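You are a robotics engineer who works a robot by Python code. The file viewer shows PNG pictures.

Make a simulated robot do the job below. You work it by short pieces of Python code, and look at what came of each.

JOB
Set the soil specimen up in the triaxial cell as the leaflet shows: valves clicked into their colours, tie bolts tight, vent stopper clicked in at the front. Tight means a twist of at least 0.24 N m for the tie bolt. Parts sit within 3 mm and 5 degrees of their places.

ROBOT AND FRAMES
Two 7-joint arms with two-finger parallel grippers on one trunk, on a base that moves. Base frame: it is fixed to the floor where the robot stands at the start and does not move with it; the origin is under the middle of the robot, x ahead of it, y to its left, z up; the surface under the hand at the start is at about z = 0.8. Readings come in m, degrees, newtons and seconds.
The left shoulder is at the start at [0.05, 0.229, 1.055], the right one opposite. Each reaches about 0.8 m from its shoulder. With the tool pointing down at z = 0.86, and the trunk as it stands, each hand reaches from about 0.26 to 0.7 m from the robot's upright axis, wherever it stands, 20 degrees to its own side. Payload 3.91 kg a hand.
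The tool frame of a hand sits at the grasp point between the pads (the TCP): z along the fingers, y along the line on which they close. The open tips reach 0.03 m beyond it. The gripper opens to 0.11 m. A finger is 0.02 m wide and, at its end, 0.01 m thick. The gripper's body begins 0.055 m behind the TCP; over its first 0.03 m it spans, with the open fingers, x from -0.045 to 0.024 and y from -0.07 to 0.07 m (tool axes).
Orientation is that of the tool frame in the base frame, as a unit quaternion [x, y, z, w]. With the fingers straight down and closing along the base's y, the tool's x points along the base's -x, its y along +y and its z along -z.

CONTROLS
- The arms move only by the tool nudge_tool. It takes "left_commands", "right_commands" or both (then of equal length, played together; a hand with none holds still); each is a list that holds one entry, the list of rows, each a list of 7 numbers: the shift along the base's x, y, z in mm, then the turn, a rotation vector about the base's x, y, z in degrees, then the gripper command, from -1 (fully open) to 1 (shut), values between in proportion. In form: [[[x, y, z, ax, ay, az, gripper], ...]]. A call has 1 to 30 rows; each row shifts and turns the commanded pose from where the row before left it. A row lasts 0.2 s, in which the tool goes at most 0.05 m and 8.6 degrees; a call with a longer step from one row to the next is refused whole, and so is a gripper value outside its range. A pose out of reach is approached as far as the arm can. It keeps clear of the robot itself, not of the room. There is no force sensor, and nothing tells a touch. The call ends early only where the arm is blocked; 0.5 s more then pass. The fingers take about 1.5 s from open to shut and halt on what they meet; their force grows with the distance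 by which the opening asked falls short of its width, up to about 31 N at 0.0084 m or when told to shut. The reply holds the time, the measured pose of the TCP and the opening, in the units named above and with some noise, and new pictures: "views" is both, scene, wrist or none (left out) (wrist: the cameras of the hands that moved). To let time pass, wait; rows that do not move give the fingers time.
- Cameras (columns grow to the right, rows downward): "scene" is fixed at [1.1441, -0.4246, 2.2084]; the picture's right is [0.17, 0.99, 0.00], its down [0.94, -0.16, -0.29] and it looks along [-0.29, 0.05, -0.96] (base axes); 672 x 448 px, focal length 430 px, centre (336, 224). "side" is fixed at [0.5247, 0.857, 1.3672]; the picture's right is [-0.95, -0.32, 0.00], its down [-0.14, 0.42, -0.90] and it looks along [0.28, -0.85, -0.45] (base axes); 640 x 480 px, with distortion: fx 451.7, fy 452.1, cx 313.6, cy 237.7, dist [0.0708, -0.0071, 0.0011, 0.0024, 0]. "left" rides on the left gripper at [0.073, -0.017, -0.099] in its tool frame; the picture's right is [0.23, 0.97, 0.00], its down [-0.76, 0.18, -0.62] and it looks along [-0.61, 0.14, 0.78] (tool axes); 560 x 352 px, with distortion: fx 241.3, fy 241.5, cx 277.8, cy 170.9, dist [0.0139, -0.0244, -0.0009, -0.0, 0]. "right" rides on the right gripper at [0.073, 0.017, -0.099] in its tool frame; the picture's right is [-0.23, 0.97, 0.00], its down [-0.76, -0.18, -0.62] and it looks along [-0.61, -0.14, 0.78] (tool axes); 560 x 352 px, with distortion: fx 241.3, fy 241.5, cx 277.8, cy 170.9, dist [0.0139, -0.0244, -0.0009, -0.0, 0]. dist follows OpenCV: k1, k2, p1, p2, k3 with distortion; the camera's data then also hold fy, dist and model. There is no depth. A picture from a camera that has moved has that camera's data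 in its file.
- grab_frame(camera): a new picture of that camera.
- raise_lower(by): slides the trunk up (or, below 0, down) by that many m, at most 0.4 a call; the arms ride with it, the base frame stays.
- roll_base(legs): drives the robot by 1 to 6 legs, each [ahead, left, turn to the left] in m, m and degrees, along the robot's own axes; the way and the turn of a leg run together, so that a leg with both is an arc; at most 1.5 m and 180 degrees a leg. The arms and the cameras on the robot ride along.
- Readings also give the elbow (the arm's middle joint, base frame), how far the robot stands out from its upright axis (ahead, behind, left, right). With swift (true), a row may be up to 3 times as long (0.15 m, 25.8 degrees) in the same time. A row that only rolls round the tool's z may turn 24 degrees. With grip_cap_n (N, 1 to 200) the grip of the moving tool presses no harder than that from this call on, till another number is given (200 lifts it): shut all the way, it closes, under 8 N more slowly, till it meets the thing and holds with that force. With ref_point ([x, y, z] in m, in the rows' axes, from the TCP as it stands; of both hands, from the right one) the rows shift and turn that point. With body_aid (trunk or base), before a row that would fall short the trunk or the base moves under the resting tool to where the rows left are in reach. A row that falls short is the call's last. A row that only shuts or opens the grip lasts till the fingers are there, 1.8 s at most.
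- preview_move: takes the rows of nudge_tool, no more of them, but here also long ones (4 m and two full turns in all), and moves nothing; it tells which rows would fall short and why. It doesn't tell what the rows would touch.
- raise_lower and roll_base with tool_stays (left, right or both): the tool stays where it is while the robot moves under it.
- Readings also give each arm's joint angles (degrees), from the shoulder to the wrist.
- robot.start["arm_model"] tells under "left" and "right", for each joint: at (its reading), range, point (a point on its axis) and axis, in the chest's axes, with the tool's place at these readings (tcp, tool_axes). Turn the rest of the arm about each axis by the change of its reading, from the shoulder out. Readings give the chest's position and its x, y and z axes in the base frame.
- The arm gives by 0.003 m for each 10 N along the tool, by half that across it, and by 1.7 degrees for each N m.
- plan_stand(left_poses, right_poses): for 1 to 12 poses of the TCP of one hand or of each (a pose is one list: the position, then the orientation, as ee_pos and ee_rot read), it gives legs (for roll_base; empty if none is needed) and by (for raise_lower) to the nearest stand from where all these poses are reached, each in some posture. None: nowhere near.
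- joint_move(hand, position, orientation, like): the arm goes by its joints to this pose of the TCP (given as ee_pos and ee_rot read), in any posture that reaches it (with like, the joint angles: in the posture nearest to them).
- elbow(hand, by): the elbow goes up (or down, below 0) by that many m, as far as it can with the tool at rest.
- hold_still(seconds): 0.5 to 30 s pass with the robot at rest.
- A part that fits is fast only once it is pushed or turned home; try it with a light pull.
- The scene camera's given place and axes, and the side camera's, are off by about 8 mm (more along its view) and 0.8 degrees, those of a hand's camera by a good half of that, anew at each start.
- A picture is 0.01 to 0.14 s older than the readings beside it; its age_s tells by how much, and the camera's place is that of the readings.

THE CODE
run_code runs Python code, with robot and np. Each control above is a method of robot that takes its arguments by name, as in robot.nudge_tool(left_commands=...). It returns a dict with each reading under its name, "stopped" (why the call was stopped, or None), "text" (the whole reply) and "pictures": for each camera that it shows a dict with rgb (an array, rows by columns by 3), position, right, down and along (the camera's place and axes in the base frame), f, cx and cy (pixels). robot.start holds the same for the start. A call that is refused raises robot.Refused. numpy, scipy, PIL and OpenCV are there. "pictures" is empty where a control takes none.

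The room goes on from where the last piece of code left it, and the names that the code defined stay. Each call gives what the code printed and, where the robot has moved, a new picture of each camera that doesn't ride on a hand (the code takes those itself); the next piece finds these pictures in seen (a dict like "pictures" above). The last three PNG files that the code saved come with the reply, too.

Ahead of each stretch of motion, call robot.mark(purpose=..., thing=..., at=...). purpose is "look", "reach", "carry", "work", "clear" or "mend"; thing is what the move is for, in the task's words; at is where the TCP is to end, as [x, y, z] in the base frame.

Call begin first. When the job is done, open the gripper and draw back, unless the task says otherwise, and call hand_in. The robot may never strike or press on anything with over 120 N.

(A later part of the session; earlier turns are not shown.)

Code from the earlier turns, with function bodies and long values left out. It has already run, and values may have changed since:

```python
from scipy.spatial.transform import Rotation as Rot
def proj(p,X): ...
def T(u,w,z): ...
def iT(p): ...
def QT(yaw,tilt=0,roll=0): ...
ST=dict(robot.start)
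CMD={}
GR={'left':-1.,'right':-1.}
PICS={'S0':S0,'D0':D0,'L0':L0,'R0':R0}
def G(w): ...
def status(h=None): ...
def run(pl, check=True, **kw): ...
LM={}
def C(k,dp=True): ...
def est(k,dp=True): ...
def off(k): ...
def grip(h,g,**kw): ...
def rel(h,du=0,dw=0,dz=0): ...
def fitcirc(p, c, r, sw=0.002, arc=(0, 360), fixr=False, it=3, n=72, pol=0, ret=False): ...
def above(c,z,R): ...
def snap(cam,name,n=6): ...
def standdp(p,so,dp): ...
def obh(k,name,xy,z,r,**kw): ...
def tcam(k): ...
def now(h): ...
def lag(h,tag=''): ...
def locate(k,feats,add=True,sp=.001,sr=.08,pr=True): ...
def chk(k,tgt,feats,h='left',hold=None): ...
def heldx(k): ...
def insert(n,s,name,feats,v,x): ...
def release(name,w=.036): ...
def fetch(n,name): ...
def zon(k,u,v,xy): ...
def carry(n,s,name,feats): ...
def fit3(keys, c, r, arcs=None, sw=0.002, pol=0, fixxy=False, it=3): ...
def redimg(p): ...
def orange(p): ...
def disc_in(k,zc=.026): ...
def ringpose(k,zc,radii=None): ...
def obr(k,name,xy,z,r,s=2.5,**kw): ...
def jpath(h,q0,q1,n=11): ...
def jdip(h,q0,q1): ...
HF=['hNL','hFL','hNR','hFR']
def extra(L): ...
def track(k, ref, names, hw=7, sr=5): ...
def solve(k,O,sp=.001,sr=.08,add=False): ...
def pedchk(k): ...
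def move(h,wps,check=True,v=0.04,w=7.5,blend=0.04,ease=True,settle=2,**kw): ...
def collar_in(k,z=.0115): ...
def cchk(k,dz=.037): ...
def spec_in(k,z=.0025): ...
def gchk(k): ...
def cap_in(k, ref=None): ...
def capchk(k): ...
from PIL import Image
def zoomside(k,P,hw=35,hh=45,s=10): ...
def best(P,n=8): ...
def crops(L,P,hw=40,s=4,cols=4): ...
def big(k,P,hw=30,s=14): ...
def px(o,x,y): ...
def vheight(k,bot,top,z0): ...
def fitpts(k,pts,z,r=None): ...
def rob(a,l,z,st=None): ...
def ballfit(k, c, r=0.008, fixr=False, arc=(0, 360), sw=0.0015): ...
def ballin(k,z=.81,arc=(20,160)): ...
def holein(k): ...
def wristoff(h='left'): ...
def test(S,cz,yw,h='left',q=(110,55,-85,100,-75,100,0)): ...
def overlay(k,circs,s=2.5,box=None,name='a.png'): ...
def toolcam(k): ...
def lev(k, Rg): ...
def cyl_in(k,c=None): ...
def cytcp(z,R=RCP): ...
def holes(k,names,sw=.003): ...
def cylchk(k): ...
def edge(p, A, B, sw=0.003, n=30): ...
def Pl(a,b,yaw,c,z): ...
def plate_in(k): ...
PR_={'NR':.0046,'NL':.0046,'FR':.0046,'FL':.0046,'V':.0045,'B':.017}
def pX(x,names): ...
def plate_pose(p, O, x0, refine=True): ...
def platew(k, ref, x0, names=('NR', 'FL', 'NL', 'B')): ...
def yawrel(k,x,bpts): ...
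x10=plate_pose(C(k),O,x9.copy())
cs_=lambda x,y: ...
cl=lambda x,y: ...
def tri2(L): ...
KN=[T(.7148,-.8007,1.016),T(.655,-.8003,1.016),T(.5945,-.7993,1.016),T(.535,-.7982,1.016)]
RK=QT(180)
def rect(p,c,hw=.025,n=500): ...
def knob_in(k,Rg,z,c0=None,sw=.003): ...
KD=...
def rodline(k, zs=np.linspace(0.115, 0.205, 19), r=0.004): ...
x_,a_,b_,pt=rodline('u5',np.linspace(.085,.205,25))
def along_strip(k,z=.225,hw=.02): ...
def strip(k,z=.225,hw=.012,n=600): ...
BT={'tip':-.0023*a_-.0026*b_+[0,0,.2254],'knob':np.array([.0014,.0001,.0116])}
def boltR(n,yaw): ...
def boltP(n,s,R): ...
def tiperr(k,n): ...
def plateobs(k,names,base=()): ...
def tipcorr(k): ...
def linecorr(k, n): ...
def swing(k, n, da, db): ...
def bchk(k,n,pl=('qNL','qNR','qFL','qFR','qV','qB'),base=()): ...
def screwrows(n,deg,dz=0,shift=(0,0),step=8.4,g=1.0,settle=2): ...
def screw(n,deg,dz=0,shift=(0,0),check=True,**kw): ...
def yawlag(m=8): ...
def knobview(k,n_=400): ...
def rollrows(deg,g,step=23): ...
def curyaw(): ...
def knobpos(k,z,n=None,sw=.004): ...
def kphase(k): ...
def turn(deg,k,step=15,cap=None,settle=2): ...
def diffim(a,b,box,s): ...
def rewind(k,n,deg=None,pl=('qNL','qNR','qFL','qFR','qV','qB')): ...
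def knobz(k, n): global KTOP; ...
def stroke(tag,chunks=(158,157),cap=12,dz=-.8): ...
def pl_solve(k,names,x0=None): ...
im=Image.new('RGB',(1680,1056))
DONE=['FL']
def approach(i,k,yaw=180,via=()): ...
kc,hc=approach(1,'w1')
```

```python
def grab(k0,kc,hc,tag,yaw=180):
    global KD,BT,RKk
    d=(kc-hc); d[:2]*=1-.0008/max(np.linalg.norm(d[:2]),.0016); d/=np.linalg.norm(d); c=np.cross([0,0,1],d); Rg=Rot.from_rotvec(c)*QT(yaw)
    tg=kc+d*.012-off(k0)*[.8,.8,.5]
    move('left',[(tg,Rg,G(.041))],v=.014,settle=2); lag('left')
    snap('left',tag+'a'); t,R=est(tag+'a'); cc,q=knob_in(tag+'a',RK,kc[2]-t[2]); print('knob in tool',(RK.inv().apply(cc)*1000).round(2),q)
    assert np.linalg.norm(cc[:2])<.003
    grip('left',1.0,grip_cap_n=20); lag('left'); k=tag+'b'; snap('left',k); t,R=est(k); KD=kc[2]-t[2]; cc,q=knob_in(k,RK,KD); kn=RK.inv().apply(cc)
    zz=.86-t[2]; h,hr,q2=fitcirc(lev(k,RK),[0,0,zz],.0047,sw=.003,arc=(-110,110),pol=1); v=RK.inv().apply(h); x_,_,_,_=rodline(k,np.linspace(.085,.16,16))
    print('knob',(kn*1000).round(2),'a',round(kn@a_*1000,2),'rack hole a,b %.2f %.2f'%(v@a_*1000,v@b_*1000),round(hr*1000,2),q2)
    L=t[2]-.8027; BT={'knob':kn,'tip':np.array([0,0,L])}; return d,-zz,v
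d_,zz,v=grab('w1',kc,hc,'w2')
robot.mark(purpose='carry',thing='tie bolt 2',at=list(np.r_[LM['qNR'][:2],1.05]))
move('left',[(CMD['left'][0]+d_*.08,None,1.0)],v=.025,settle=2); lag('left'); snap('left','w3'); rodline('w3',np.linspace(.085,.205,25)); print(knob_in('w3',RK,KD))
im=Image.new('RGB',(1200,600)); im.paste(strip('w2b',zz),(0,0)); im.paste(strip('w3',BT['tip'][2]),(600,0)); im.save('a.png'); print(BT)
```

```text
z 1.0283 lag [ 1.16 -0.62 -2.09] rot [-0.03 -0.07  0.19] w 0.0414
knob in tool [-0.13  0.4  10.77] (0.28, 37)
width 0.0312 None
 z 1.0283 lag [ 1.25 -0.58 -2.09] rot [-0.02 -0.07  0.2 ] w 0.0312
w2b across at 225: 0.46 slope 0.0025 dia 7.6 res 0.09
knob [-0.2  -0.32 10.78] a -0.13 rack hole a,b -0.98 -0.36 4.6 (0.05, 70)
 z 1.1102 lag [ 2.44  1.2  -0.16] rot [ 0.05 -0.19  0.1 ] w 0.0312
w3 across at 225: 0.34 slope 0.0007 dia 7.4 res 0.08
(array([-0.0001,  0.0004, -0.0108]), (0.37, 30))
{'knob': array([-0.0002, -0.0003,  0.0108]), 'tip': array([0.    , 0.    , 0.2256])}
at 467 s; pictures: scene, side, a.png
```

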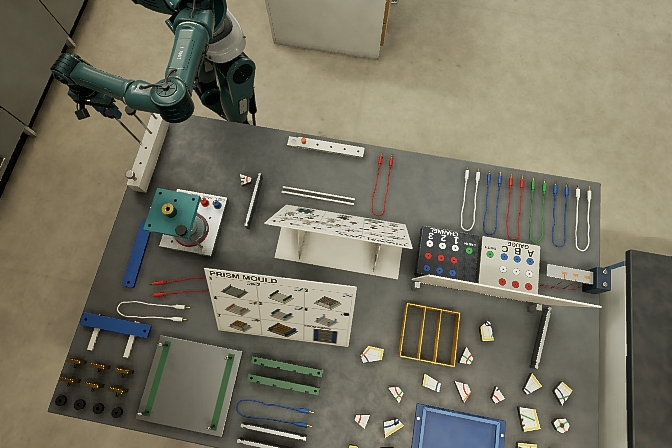

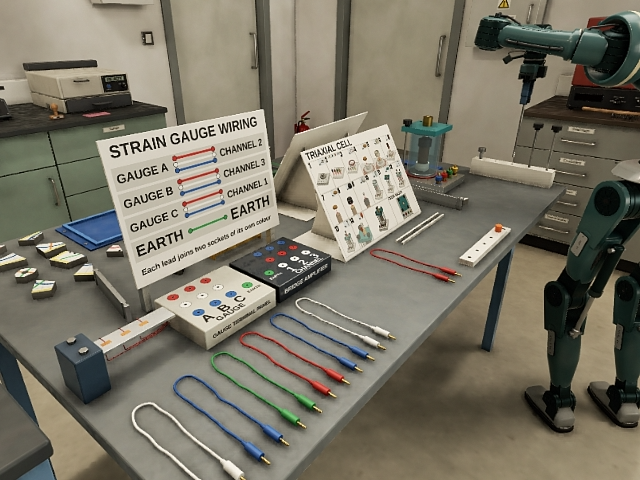

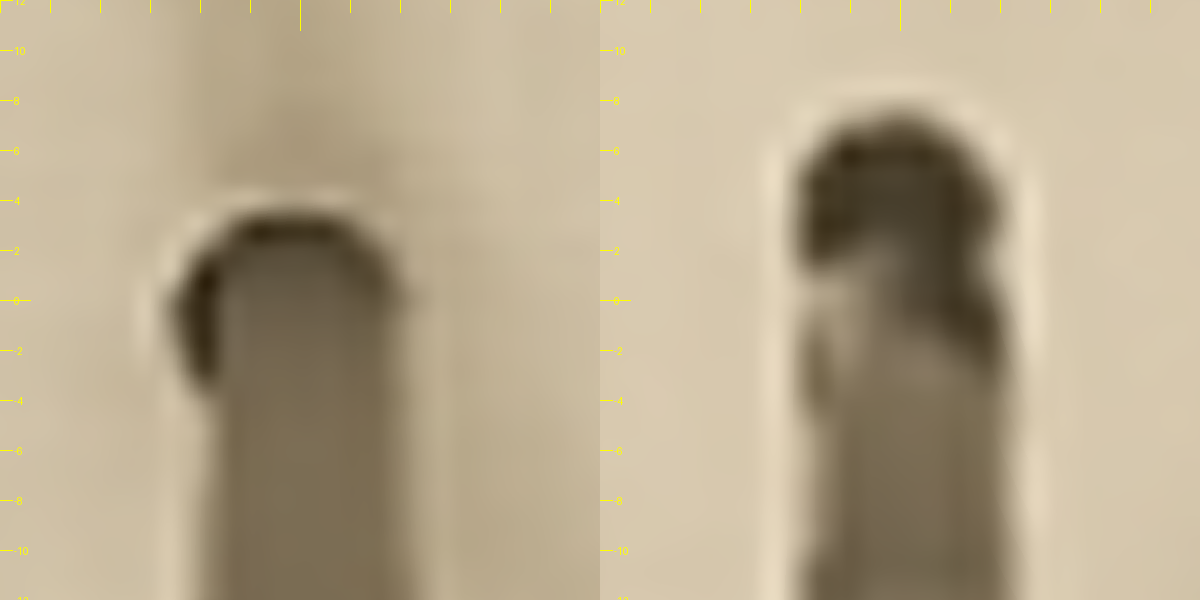

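```python
BT['tip']=-.0012*a_+.00035*b_+[0,0,BT['tip'][2]]
n='NR'; Y2=130; RBo=boltR(n,Y2); q_=LM['q'+n]
ALLQ=['qNL','qNR','qFL','qFR','qV','qB']
def look(k,n,base=HF):
    snap('left',k); O=plateobs(k,[a for a in ALLQ if a[1:]!=n and a[1:] not in DONE],[b for b in base if b[1:] not in DONE]); solve(k,O,sp=.003,sr=.15); e,s=tiperr(k,n); return e,s
move('left',[(T(.73,-.71,1.205),QT(160),1.0),(T(.80,-.655,1.25),QT(140),1.0),(boltP(n,-10,RBo)-T(.001,.001,0),RBo,1.0,.02)],v=.035,settle=3); status()
k='w4'; look(k,n,base=['hNR','hFR']); rodline(k,np.linspace(.085,.205,25))
t,R=est(k); v=R.inv().apply(q_-t); print('hole a,b,z',v@a_*1000,v@b_*1000,v[2]*1000)
im=Image.new('RGB',(1400,1480)); im.paste(Image.fromarray(PICS[k]['rgb']).resize((1400,880),Image.BICUBIC),(0,0)); im.paste(strip(k,v[2]),(0,880)); im.paste(strip(k,BT['tip'][2]),(700,880)); im.save('a.png')
```

```text
left T [ 0.8528 -0.6216  1.2458] meas-cmd mm [-0.6  1.9 -0.5] rot [-0.18 -0.31  0.3 ] w 0.0312 q [114.  73. -91.  84. -86. 112.   6.] elb [ 0.68 -0.4   1.32]
right T [ 0.3131 -1.0838  1.2471] meas-cmd mm [-0.7  1.   0.1] rot [ 0.    0.   -0.11] w 0.0319 q [116.  57. -88. 118. -66. 104.  20.] elb [ 0.03 -1.17  1.36]
t 470.5 base [ 0.2102 -0.676 ] -44.0 chest z 1.2752 stopped None
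  skip hNR (0.3, 35) 3.25
w4 ['qNL', 'qB'] dp [-0.92 -1.02  0.88] res 0.37 true-cmd [0.25 1.79 0.3 ]
w4 tip off line [ 0.32 -0.27] depth -10.3 knob off line [-0.7   0.74]
w4 across at 225: 0.15 slope -0.0006 dia 7.2 res 0.08
hole a,b,z -1.7367883280132663 0.36110812775358603 235.87406442765817
at 471 s; pictures: scene, side, a.png
```

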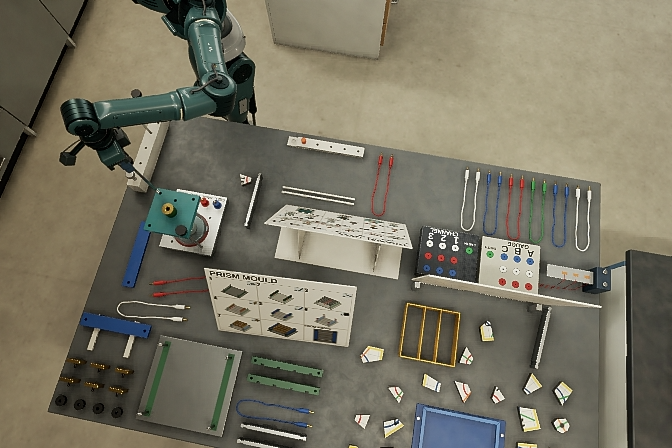

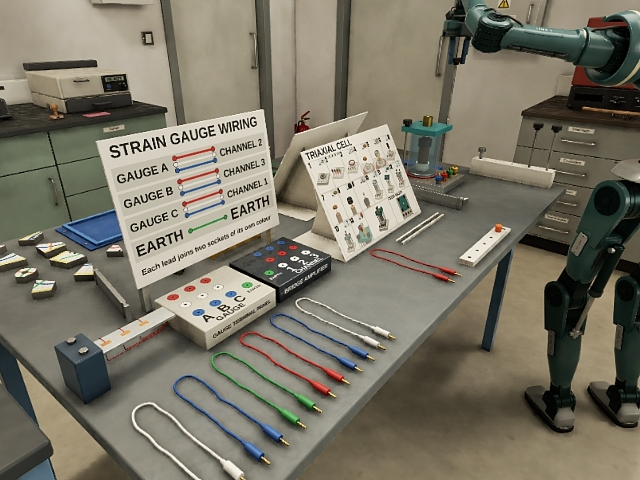

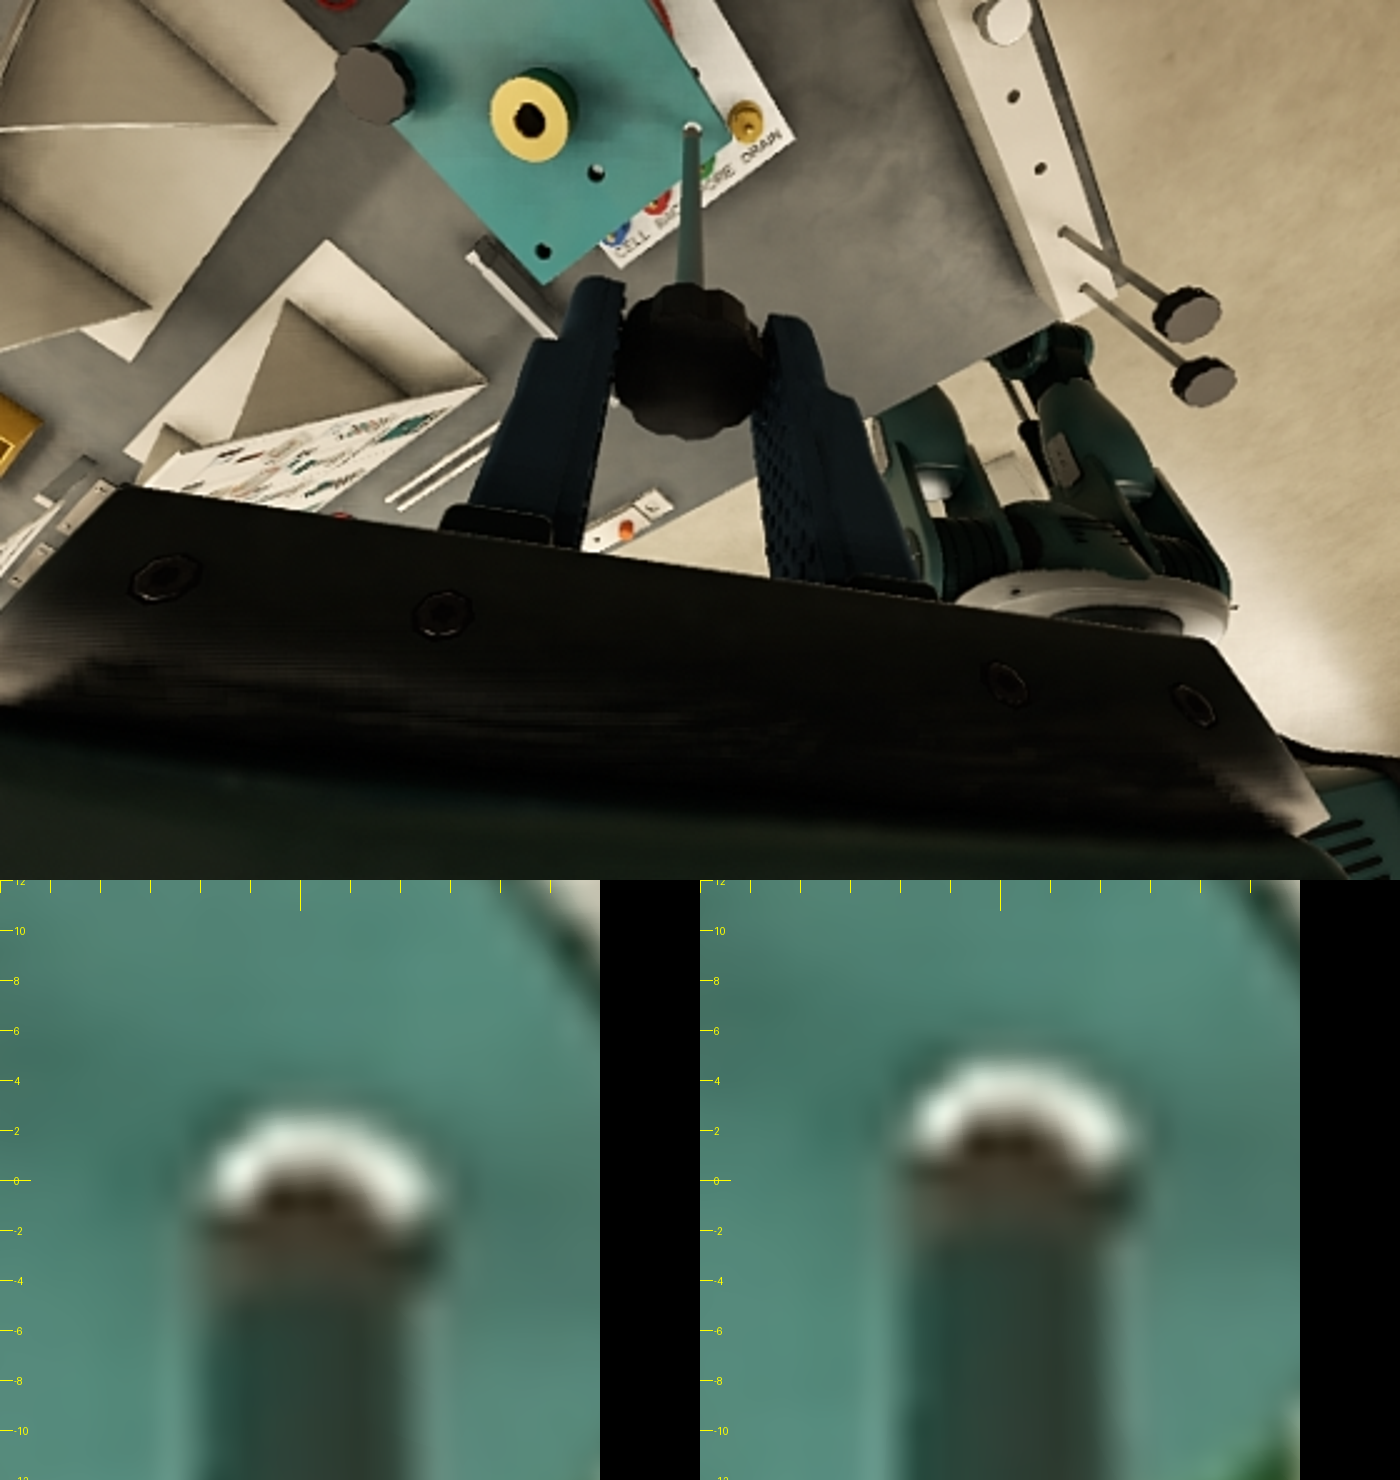

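```python
BT['tip']=-.0010*a_+.00015*b_+[0,0,BT['tip'][2]]
def dab(k,da,db): return est(k)[1].apply(da*a_+db*b_)*[1,1,0]/1000
p1=CMD['left'][0]+dab('w4',-.8,.6)
move('left',[(p1+[0,0,-.007],RBo,1.0,.005),(p1+[0,0,-.016],RBo,1.0)],v=.003,settle=2); lag('left')
k='w5'; e,s=look(k,n,base=['hFR']); rodline(k,np.linspace(.085,.205,25)); print(knob_in(k,RK,KD))
t,R=est(k); v=R.inv().apply(q_-t); print('hole a,b,z',v@a_*1000,v@b_*1000,v[2]*1000)
strip(k,v[2]).save('a.png')
```

```text
z 1.2299 lag [ 1.27  2.44 -0.45] rot [-0.13 -0.33  0.24] w 0.0312
w5 ['qNL', 'qB'] dp [-0.54 -1.32  0.94] res 0.31 true-cmd [0.74 1.12 0.49]
w5 tip off line [ 0.21 -0.5 ] depth 5.5 knob off line [-1.23  0.13]
w5 across at 225: 0.16 slope -0.0005 dia 7.4 res 0.09
(array([ 0.0004, -0.0001, -0.0108]), (0.36, 29))
hole a,b,z -1.4154491023252826 -0.1408993846801719 220.07238453603722
at 472 s; pictures: scene, side, a.png
```

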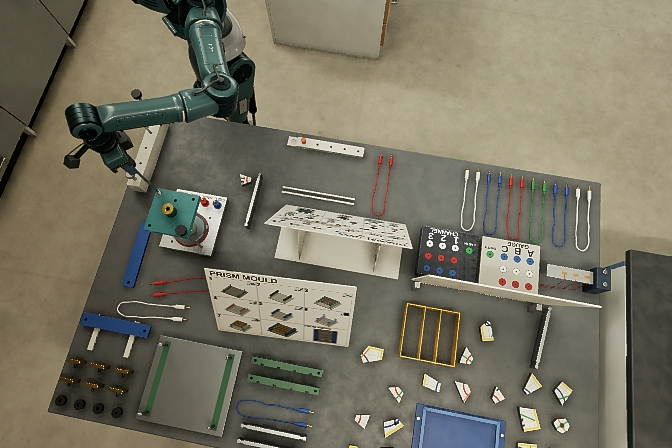

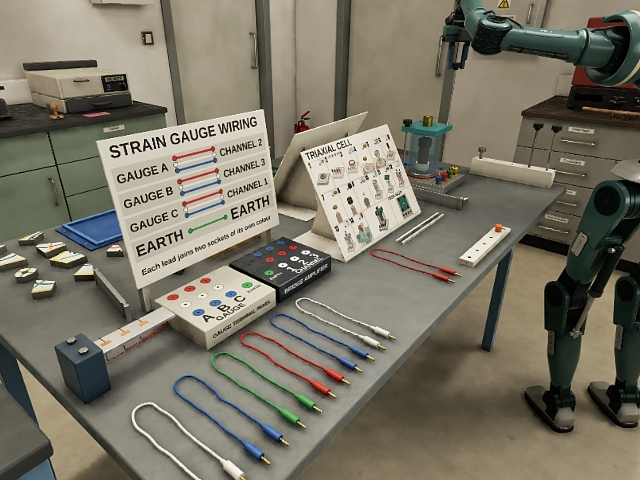

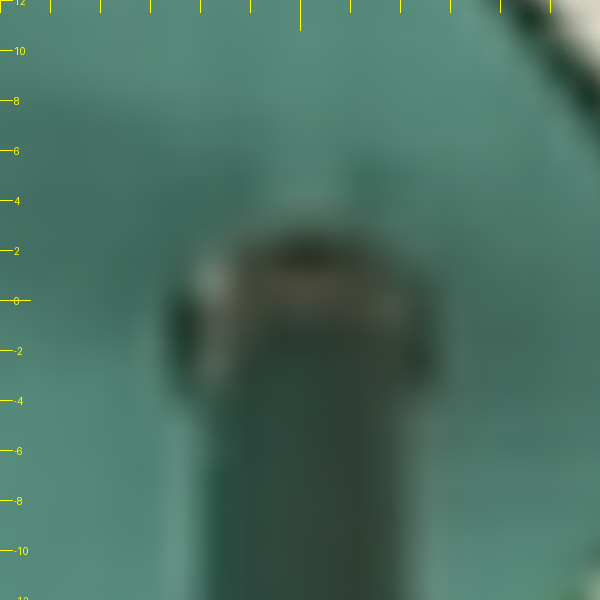

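```python
def goline(k,n,yaw,s,v,settle=1):
    t,R=est(k); c,Rc=PICS[k]['cmd'][:2]; dR=R*Rc.inv(); rv=dR.as_rotvec()*[1,1,0]; Rd=boltR(n,yaw); Rn=Rot.from_rotvec(-rv)*Rd; pn=boltP(n,s,Rd)-(t-c)*[1,1,.5]
    move('left',[(pn,Rn,1.0)],v=v,settle=settle); lag('left')
goline('w5',n,Y2,100,.016); look('w6',n,base=['hFR','hNR'])
goline('w6',n,Y2,176,.014,3); k='w7'; look(k,n,base=['hFR']); rodline(k,np.linspace(.185,.205,10))
t,R=est(k); v=R.inv().apply(LM['h'+n]-t); print('hole a,b,z',v@a_*1000,v@b_*1000,v[2]*1000)
im=Image.new('RGB',(1400,1480)); im.paste(Image.fromarray(PICS[k]['rgb']).resize((1400,880),Image.BICUBIC),(0,0)); im.paste(strip(k,v[2]),(0,880)); im.paste(strip(k,BT['tip'][2]),(700,880)); im.save('a.png')
```

```text
z 1.1361 lag [0.76 1.69 0.04] rot [-0.37 -0.23  0.27] w 0.0312
w6 ['hNR', 'qNL', 'qV', 'qB'] dp [-0.34 -0.71  0.17] res 0.27 true-cmd [0.42 0.98 0.21]
w6 tip off line [-0.85 -0.37] depth 100.0 knob off line [-0.35 -0.15]
 z 1.0593 lag [ 0.82  0.57 -0.98] rot [-0.4  -0.11  0.23] w 0.0312
w7 ['qNL', 'qV', 'qB'] dp [ 0.04 -0.03  1.4 ] res 0.3 true-cmd [0.86 0.54 0.42]
w7 tip off line [ 0.06 -0.9 ] depth 175.7 knob off line [ 0.42 -0.45]
w7 across at 225: 0.09 slope -0.0010 dia 7.7 res 0.02
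hole a,b,z -1.6234253498224176 -0.5355886856293243 232.47662565657316
at 476 s; pictures: scene, side, a.png
```

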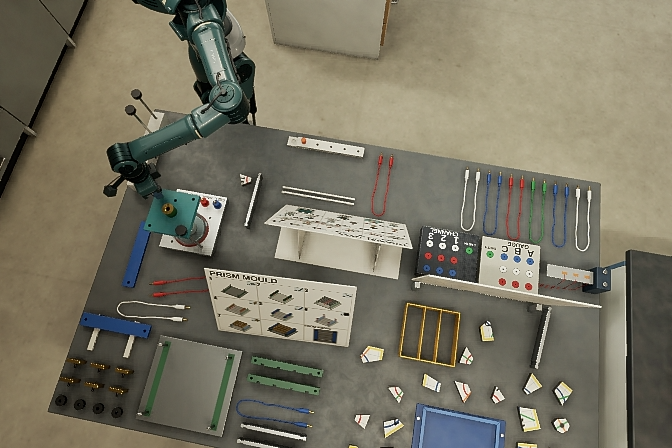

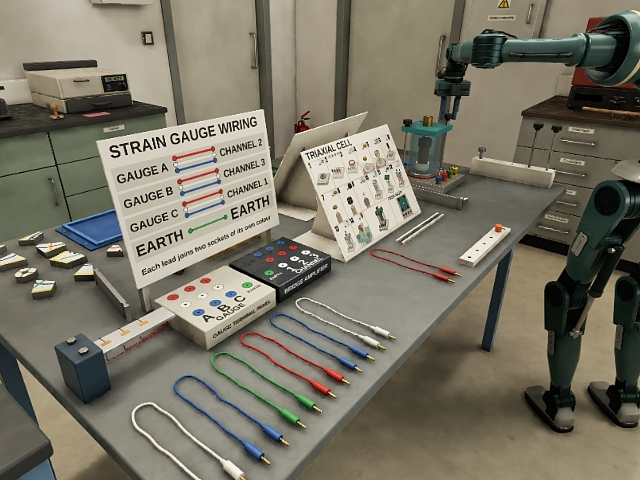

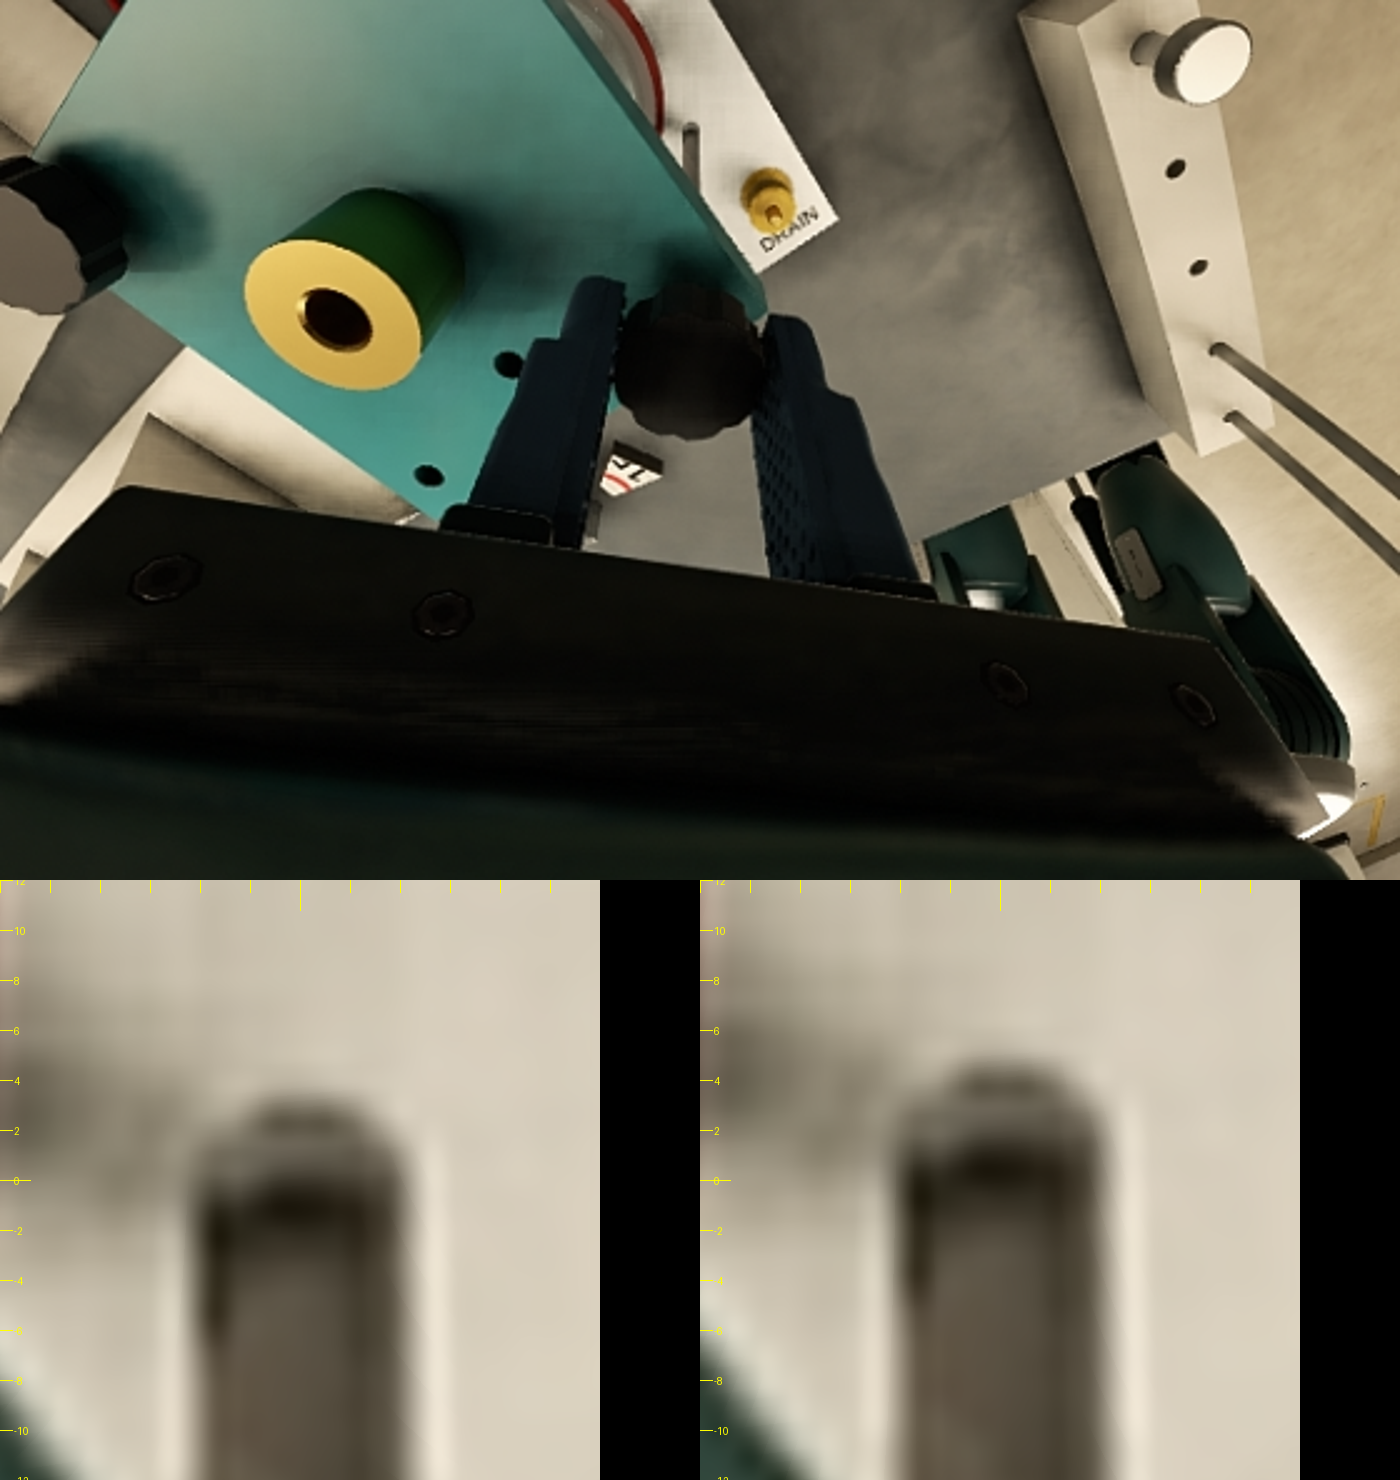

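```python
RBo=CMD['left'][1]
move('left',[(rel('left',0,0,-14),RBo,1.0)],v=.0035,settle=2); lag('left')
k='w8'; e,s=look(k,n,base=[]); print(knob_in(k,RK,KD)); KTOP=1.0375; knobz(k,n); kphase(k)
t,R=est(k); v=R.inv().apply(LM['h'+n]-t); strip(k,v[2]).save('a.png'); print(ST['left_joint angles'],ST["left joints allow a turn about the tool's z of"], iT(R.apply([0,0,1])))
```

```text
z 1.0479 lag [0.74 1.81 1.7 ] rot [-0.58 -0.08  0.12] w 0.0312
w8 ['qNL', 'qV', 'qB'] dp [-0.27 -1.39  0.73] res 0.26 true-cmd [0.46 0.42 2.44]
w8 tip off line [-0.71 -1.56] depth 187.7 knob off line [-0.01 -0.58]
(array([ 0.0005, -0.0003, -0.0108]), (0.38, 30))
   knob top 1.0367 (0.17, 44) knob-hole [-0.48 -0.72] knob-tcp [ -0.27   0.09 -11.99]
   notch at 43.6 amp 0.42 centre [0.3 0. ]
[91.4, 78.6, -98.6, 90.7, -89.7, 82.3, 6.2] [170.0, -160.0] [ 0.0031 -0.007  -1.    ]
at 478 s; pictures: scene, side, a.png
```

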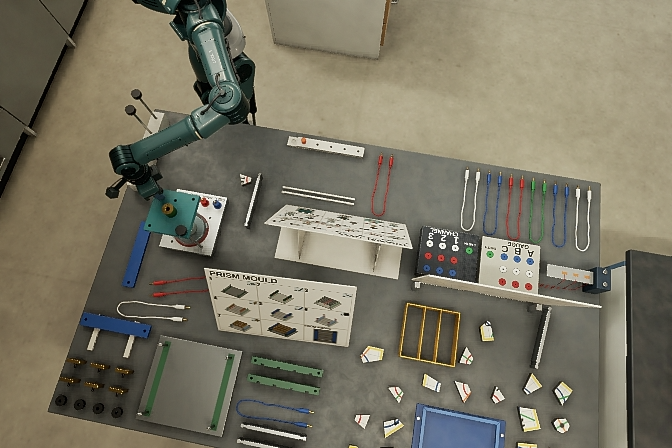

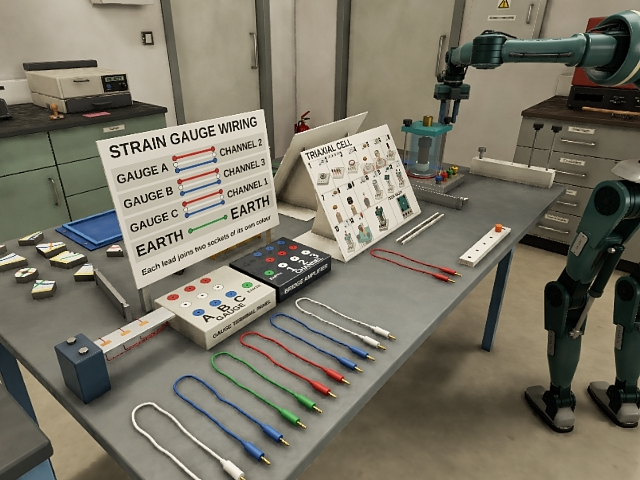

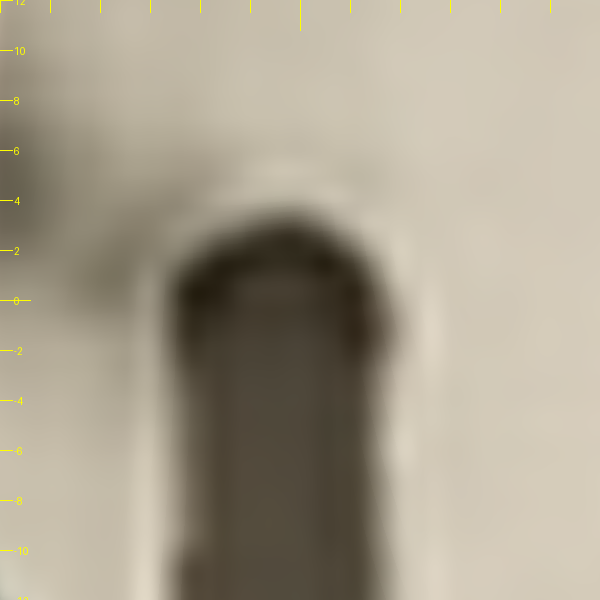

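```python
robot.mark(purpose='work',thing='tie bolt 2',at=list(CMD['left'][0]))
ph=turn(172,'x0',step=18); TOT=172
def recentre(n,z,off_=(.0012,.0006)):
    y_=curyaw(); c=LM['h'+n]*.6+LM['q'+n]*.4; tg=np.r_[(c-T(*off_,0))[:2],z]
    move('left',[(rel('left',0,0,1.5),None,G(.043))],settle=0); move('left',[(tg,QT(y_),G(.043))],settle=0)
def rewind2(k,n,deg=330):
    rows,end=rollrows(deg,G(.043),23.9); pre=[] if GR['left']<.5 else [[0,0,0,0,0,0,G(.043)]]
    run({'left':(pre+rows+[[0,0,0,0,0,0,G(.043)]],end)}); lag('left','j7 %.0f'%ST['left_joint angles'][6])
    snap('left',k); solve(k,plateobs(k,[a for a in ALLQ if a[1:]!=n and a[1:] not in DONE]),sp=.002,sr=.12); return knobz(k,n)
recentre(n,1.0485,(.0008,.0005))
z,d=rewind2('x1r',n)
Image.fromarray(PICS['x1r']['rgb']).resize((1400,880),Image.BICUBIC).save('a.png')
```

```text
j7 -166 z 1.0471 lag [1.16 0.08 0.86] rot [-0.07  0.27  0.02] w 0.0312
   notch at 44.0 amp 0.43 centre [1.6 0.1]
j7 164 z 1.0481 lag [ 0.96  3.68 -0.38] rot [0.25 0.15 0.57] w 0.0429
x1r ['qFR', 'qV', 'qB'] dp [ 0.9  -2.76  0.37] res 0.44 true-cmd [ 1.86  0.92 -0.  ]
   knob top 1.0372 (0.23, 39) knob-hole [0.43 0.27] knob-tcp [ -0.82   0.06 -11.3 ]
at 485 s; pictures: scene, side, a.png
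```

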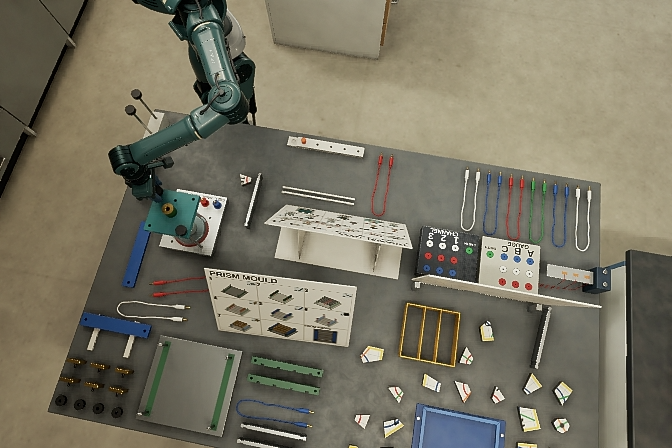

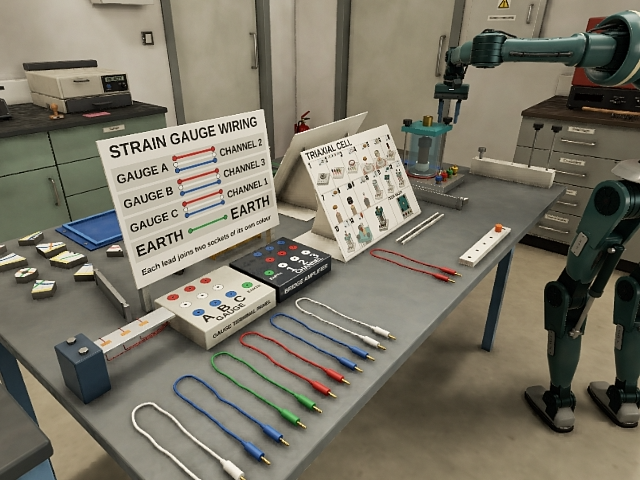

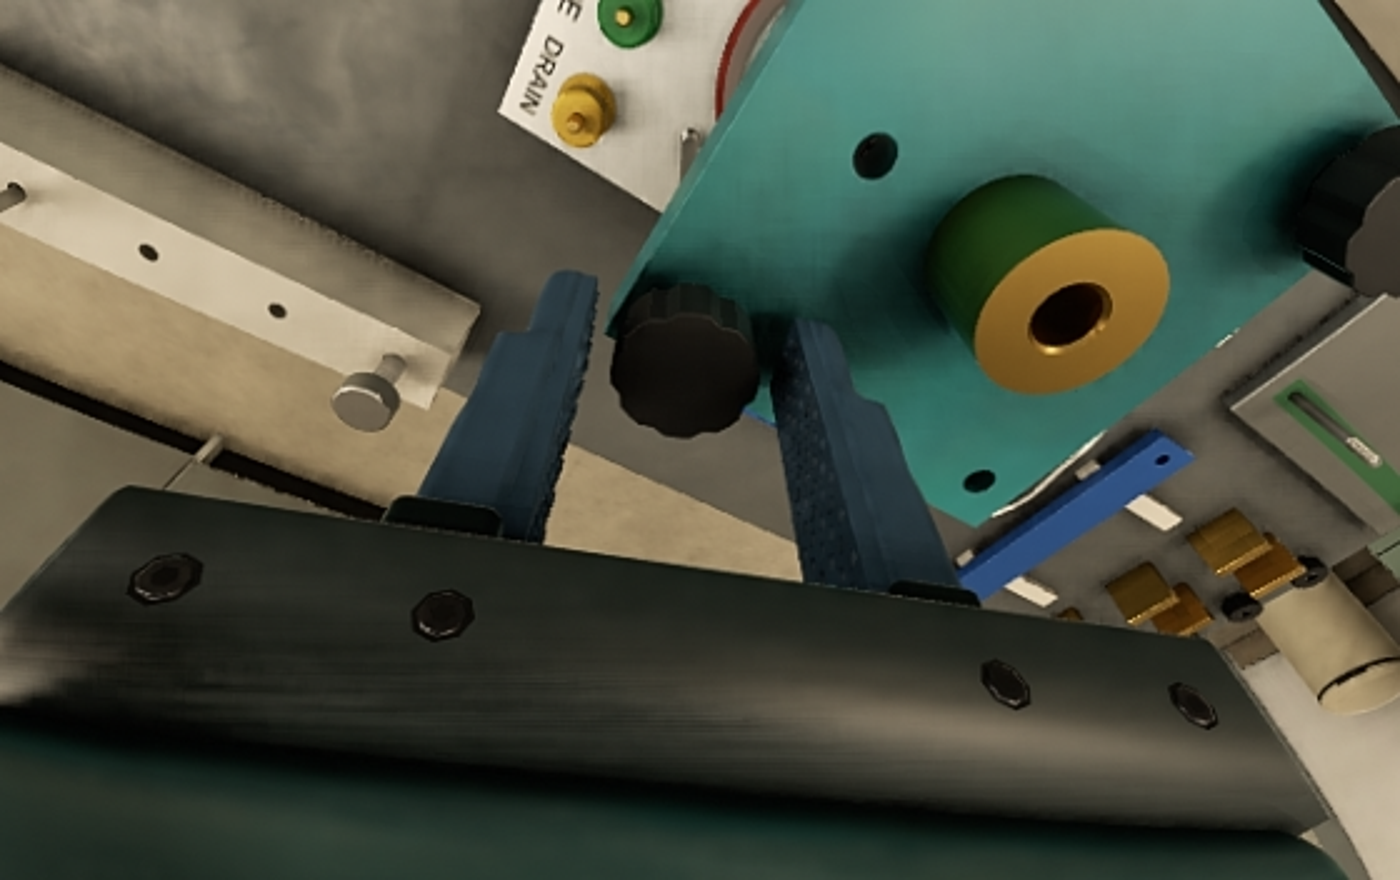

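```python
def shift(du,dw,dz,g,**kw):
    d=T(du,dw,dz); return run({'left':([[*map(float,d),0,0,0,g]],(CMD['left'][0]+d/1000,CMD['left'][1],g))},check=False,**kw)
def stroke2(tag,deg=330,d=(0,0,-.9),push=0,cap=12,step=23.6):
    shift(*d,G(.036),grip_cap_n=cap); grip('left',1.0,grip_cap_n=cap); snap('left',tag+'g'); ph0=kphase(tag+'g')
    if push: shift(0,0,-push,1.0)
    ph=turn(deg,tag,step=step,settle=1); return (ph-ph0+22.5)%45-22.5
KTOP=1.0372
for i in range(3):
    sl=stroke2('x%d'%(i+1),d=(-.5,0,0) if i==0 else (0,0,0),push=1.0); TOT+=330
    z,d=rewind2('x%dr'%(i+2),n); KTOP=z; print('TOT',TOT,'slip',round(sl,1))
    if i==0 and z>1.0369: break
```

```text
width 0.0313 None
   notch at 28.3 amp 0.47 centre [-0.1  0.2]
j7 -166 z 1.0470 lag [-0.15  1.57 -0.46] rot [0.15 0.32 0.08] w 0.0313
   notch at 28.8 amp 0.48 centre [1.5 0.4]
j7 165 z 1.0477 lag [0.19 2.3  0.2 ] rot [ 0.29 -0.03  0.51] w 0.0434
x2r ['qFR', 'qV', 'qB'] dp [ 1.56 -1.51 -1.05] res 0.4 true-cmd [ 1.75  0.79 -0.85]
   knob top 1.0362 (0.22, 42) knob-hole [0.37 0.3 ] knob-tcp [ -0.27   0.21 -10.44]
TOT 502 slip 0.6
width 0.0315 None
   notch at 15.2 amp 0.49 centre [-0.9  0.1]
j7 -166 z 1.0458 lag [ 0.68  1.46 -0.68] rot [0.   0.15 0.13] w 0.0315
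   notch at 16.4 amp 0.56 centre [1.8 0.4]
j7 164 z 1.0465 lag [ 1.46  1.4  -0.02] rot [0.26 0.19 0.25] w 0.0434
x3r ['qFR', 'qV', 'qB'] dp [ 0.69 -0.4  -0.66] res 0.44 true-cmd [ 2.15  1.   -0.68]
   knob top 1.0350 (0.26, 44) knob-hole [0.52 0.34] knob-tcp [ -0.51   0.05 -10.83]
TOT 832 slip 1.3
width 0.0313 None
   notch at 2.7 amp 0.41 centre [-0.5  0.1]
j7 -166 z 1.0449 lag [ 0.62  2.46 -0.63] rot [0.15 0.29 0.05] w 0.0311
   notch at 3.6 amp 0.48 centre [1.1 0.2]
j7 165 z 1.0453 lag [ 1.14  2.06 -0.17] rot [0.3  0.04 0.45] w 0.043
x4r ['qFR', 'qV', 'qB'] dp [ 0.78 -1.34 -0.36] res 0.37 true-cmd [ 1.91  0.72 -0.53]
   knob top 1.0338 (0.22, 39) knob-hole [0.39 0.34] knob-tcp [ -0.41   0.32 -11.14]
TOT 1162 slip 0.9
at 512 s; pictures: scene, side
```

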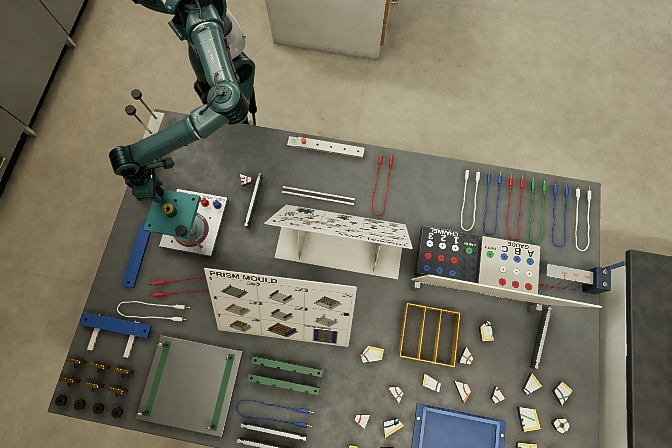

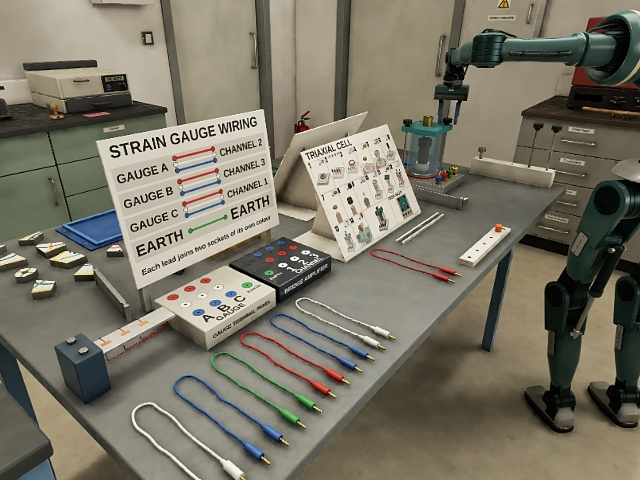

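```python
def bossrow(k): 
    snap('side',k,n=8); a=PICS[k]['rgb'][112:120,427:432].mean((1,2)); b=PICS[k]['rgb'][120:130,448:452].mean((1,2)); print('   boss rows',a.round(0),'corner',b.round(0))
bossrow('s40')
sl=stroke2('x4',deg=250,d=(0,0,0),push=.9); TOT+=250; ph0=kphase('x4'); bossrow('s41'); print('slip',sl)
for i,dg in enumerate((40,40)):
    ph=turn(dg,'x4%d'%i,step=10); TOT+=dg; sl=(ph-ph0+22.5)%45-22.5; print('TOT',TOT,'slip',round(sl,1)); bossrow('s4%d'%(i+2))
    if abs(sl)>5: break
```

```text
boss rows [132. 132. 132. 122.  88.  59.  84.  84.] corner [10. 10.  7. 83. 64. 40. 66. 64. 64. 68.]
width 0.0316 None
   notch at 32.1 amp 0.42 centre [0.1 0.2]
j7 -86 z 1.0450 lag [1.52 1.79 0.4 ] rot [-0.13  0.09  0.37] w 0.0306
   notch at 44.1 amp 0.48 centre [2.9 0.3]
   notch at 44.1 amp 0.48 centre [2.9 0.3]
   boss rows [132. 132. 131. 128.  87.  62.  82.  83.] corner [56. 54. 54. 59. 50. 45. 67. 79. 76. 74.]
slip 11.939570814192564
j7 -126 z 1.0450 lag [0.88 0.68 0.37] rot [-0.02 -0.14  0.21] w 0.0307
   notch at 5.6 amp 0.48 centre [2.2 0.4]
TOT 1452 slip 6.5
   boss rows [132. 132. 131. 128.  91.  62.  80.  80.] corner [19. 14.  8. 56. 69. 39. 70. 80. 77. 74.]
at 517 s; pictures: scene, side
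```

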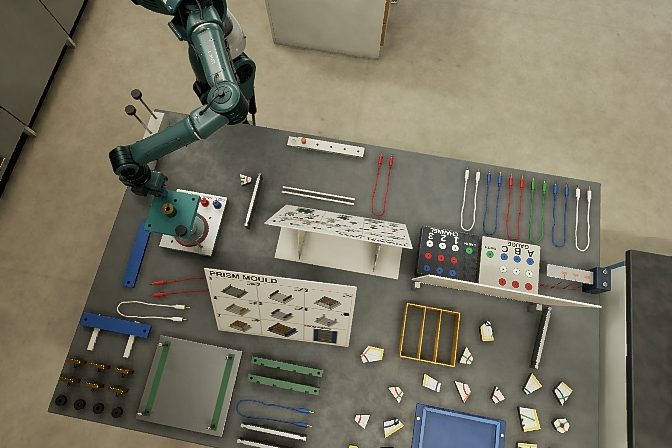

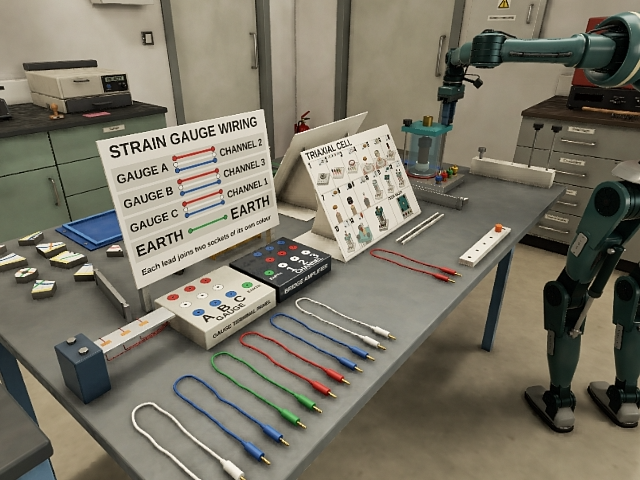

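```python
KTOP=1.0328
grip('left',1.0,grip_cap_n=200); lag('left'); snap('left','x50'); ph0=kphase('x50')
for i,dg in enumerate((20,20)):
    ph=turn(dg,'x5%d'%(i+1),step=5); TOT+=dg; sl=(ph-ph0+10)%45-10; ph0=ph; print('TOT',TOT,'slip',round(sl,1)); bossrow('s4%d'%(i+4))
im=Image.new('RGB',(1600,400))
for i,kk in enumerate(('x4','x50','x51','x52')): im.paste(knobview(kk),(400*i,0))
im.save('a.png'); diffim('s39','s45',(395,105,470,200),7).save('b.png')
```

```text
width 0.03 None
 z 1.0452 lag [1.73 1.56 0.58] rot [-0.01  0.09  0.04] w 0.03
   notch at 4.6 amp 0.51 centre [1.2 0.1]
j7 -145 z 1.0452 lag [ 1.78 -0.48  0.56] rot [-0.02 -0.04  0.82] w 0.03
   notch at 2.4 amp 0.49 centre [1.3 0.1]
TOT 1472 slip -2.2
   boss rows [132. 133. 132. 127.  94.  64.  81.  78.] corner [30. 24. 21. 48. 75. 42. 72. 80. 77. 73.]
j7 -165 z 1.0438 lag [ 1.39  1.71 -0.8 ] rot [0.14 0.18 0.67] w 0.0305
   notch at 9.4 amp 0.46 centre [0.8 0.2]
TOT 1492 slip 7.0
   boss rows [132. 132. 132. 127.  95.  64.  82.  79.] corner [27. 21. 19. 41. 74. 40. 75. 77. 76. 73.]
at 520 s; pictures: scene, side, a.png, b.png
```

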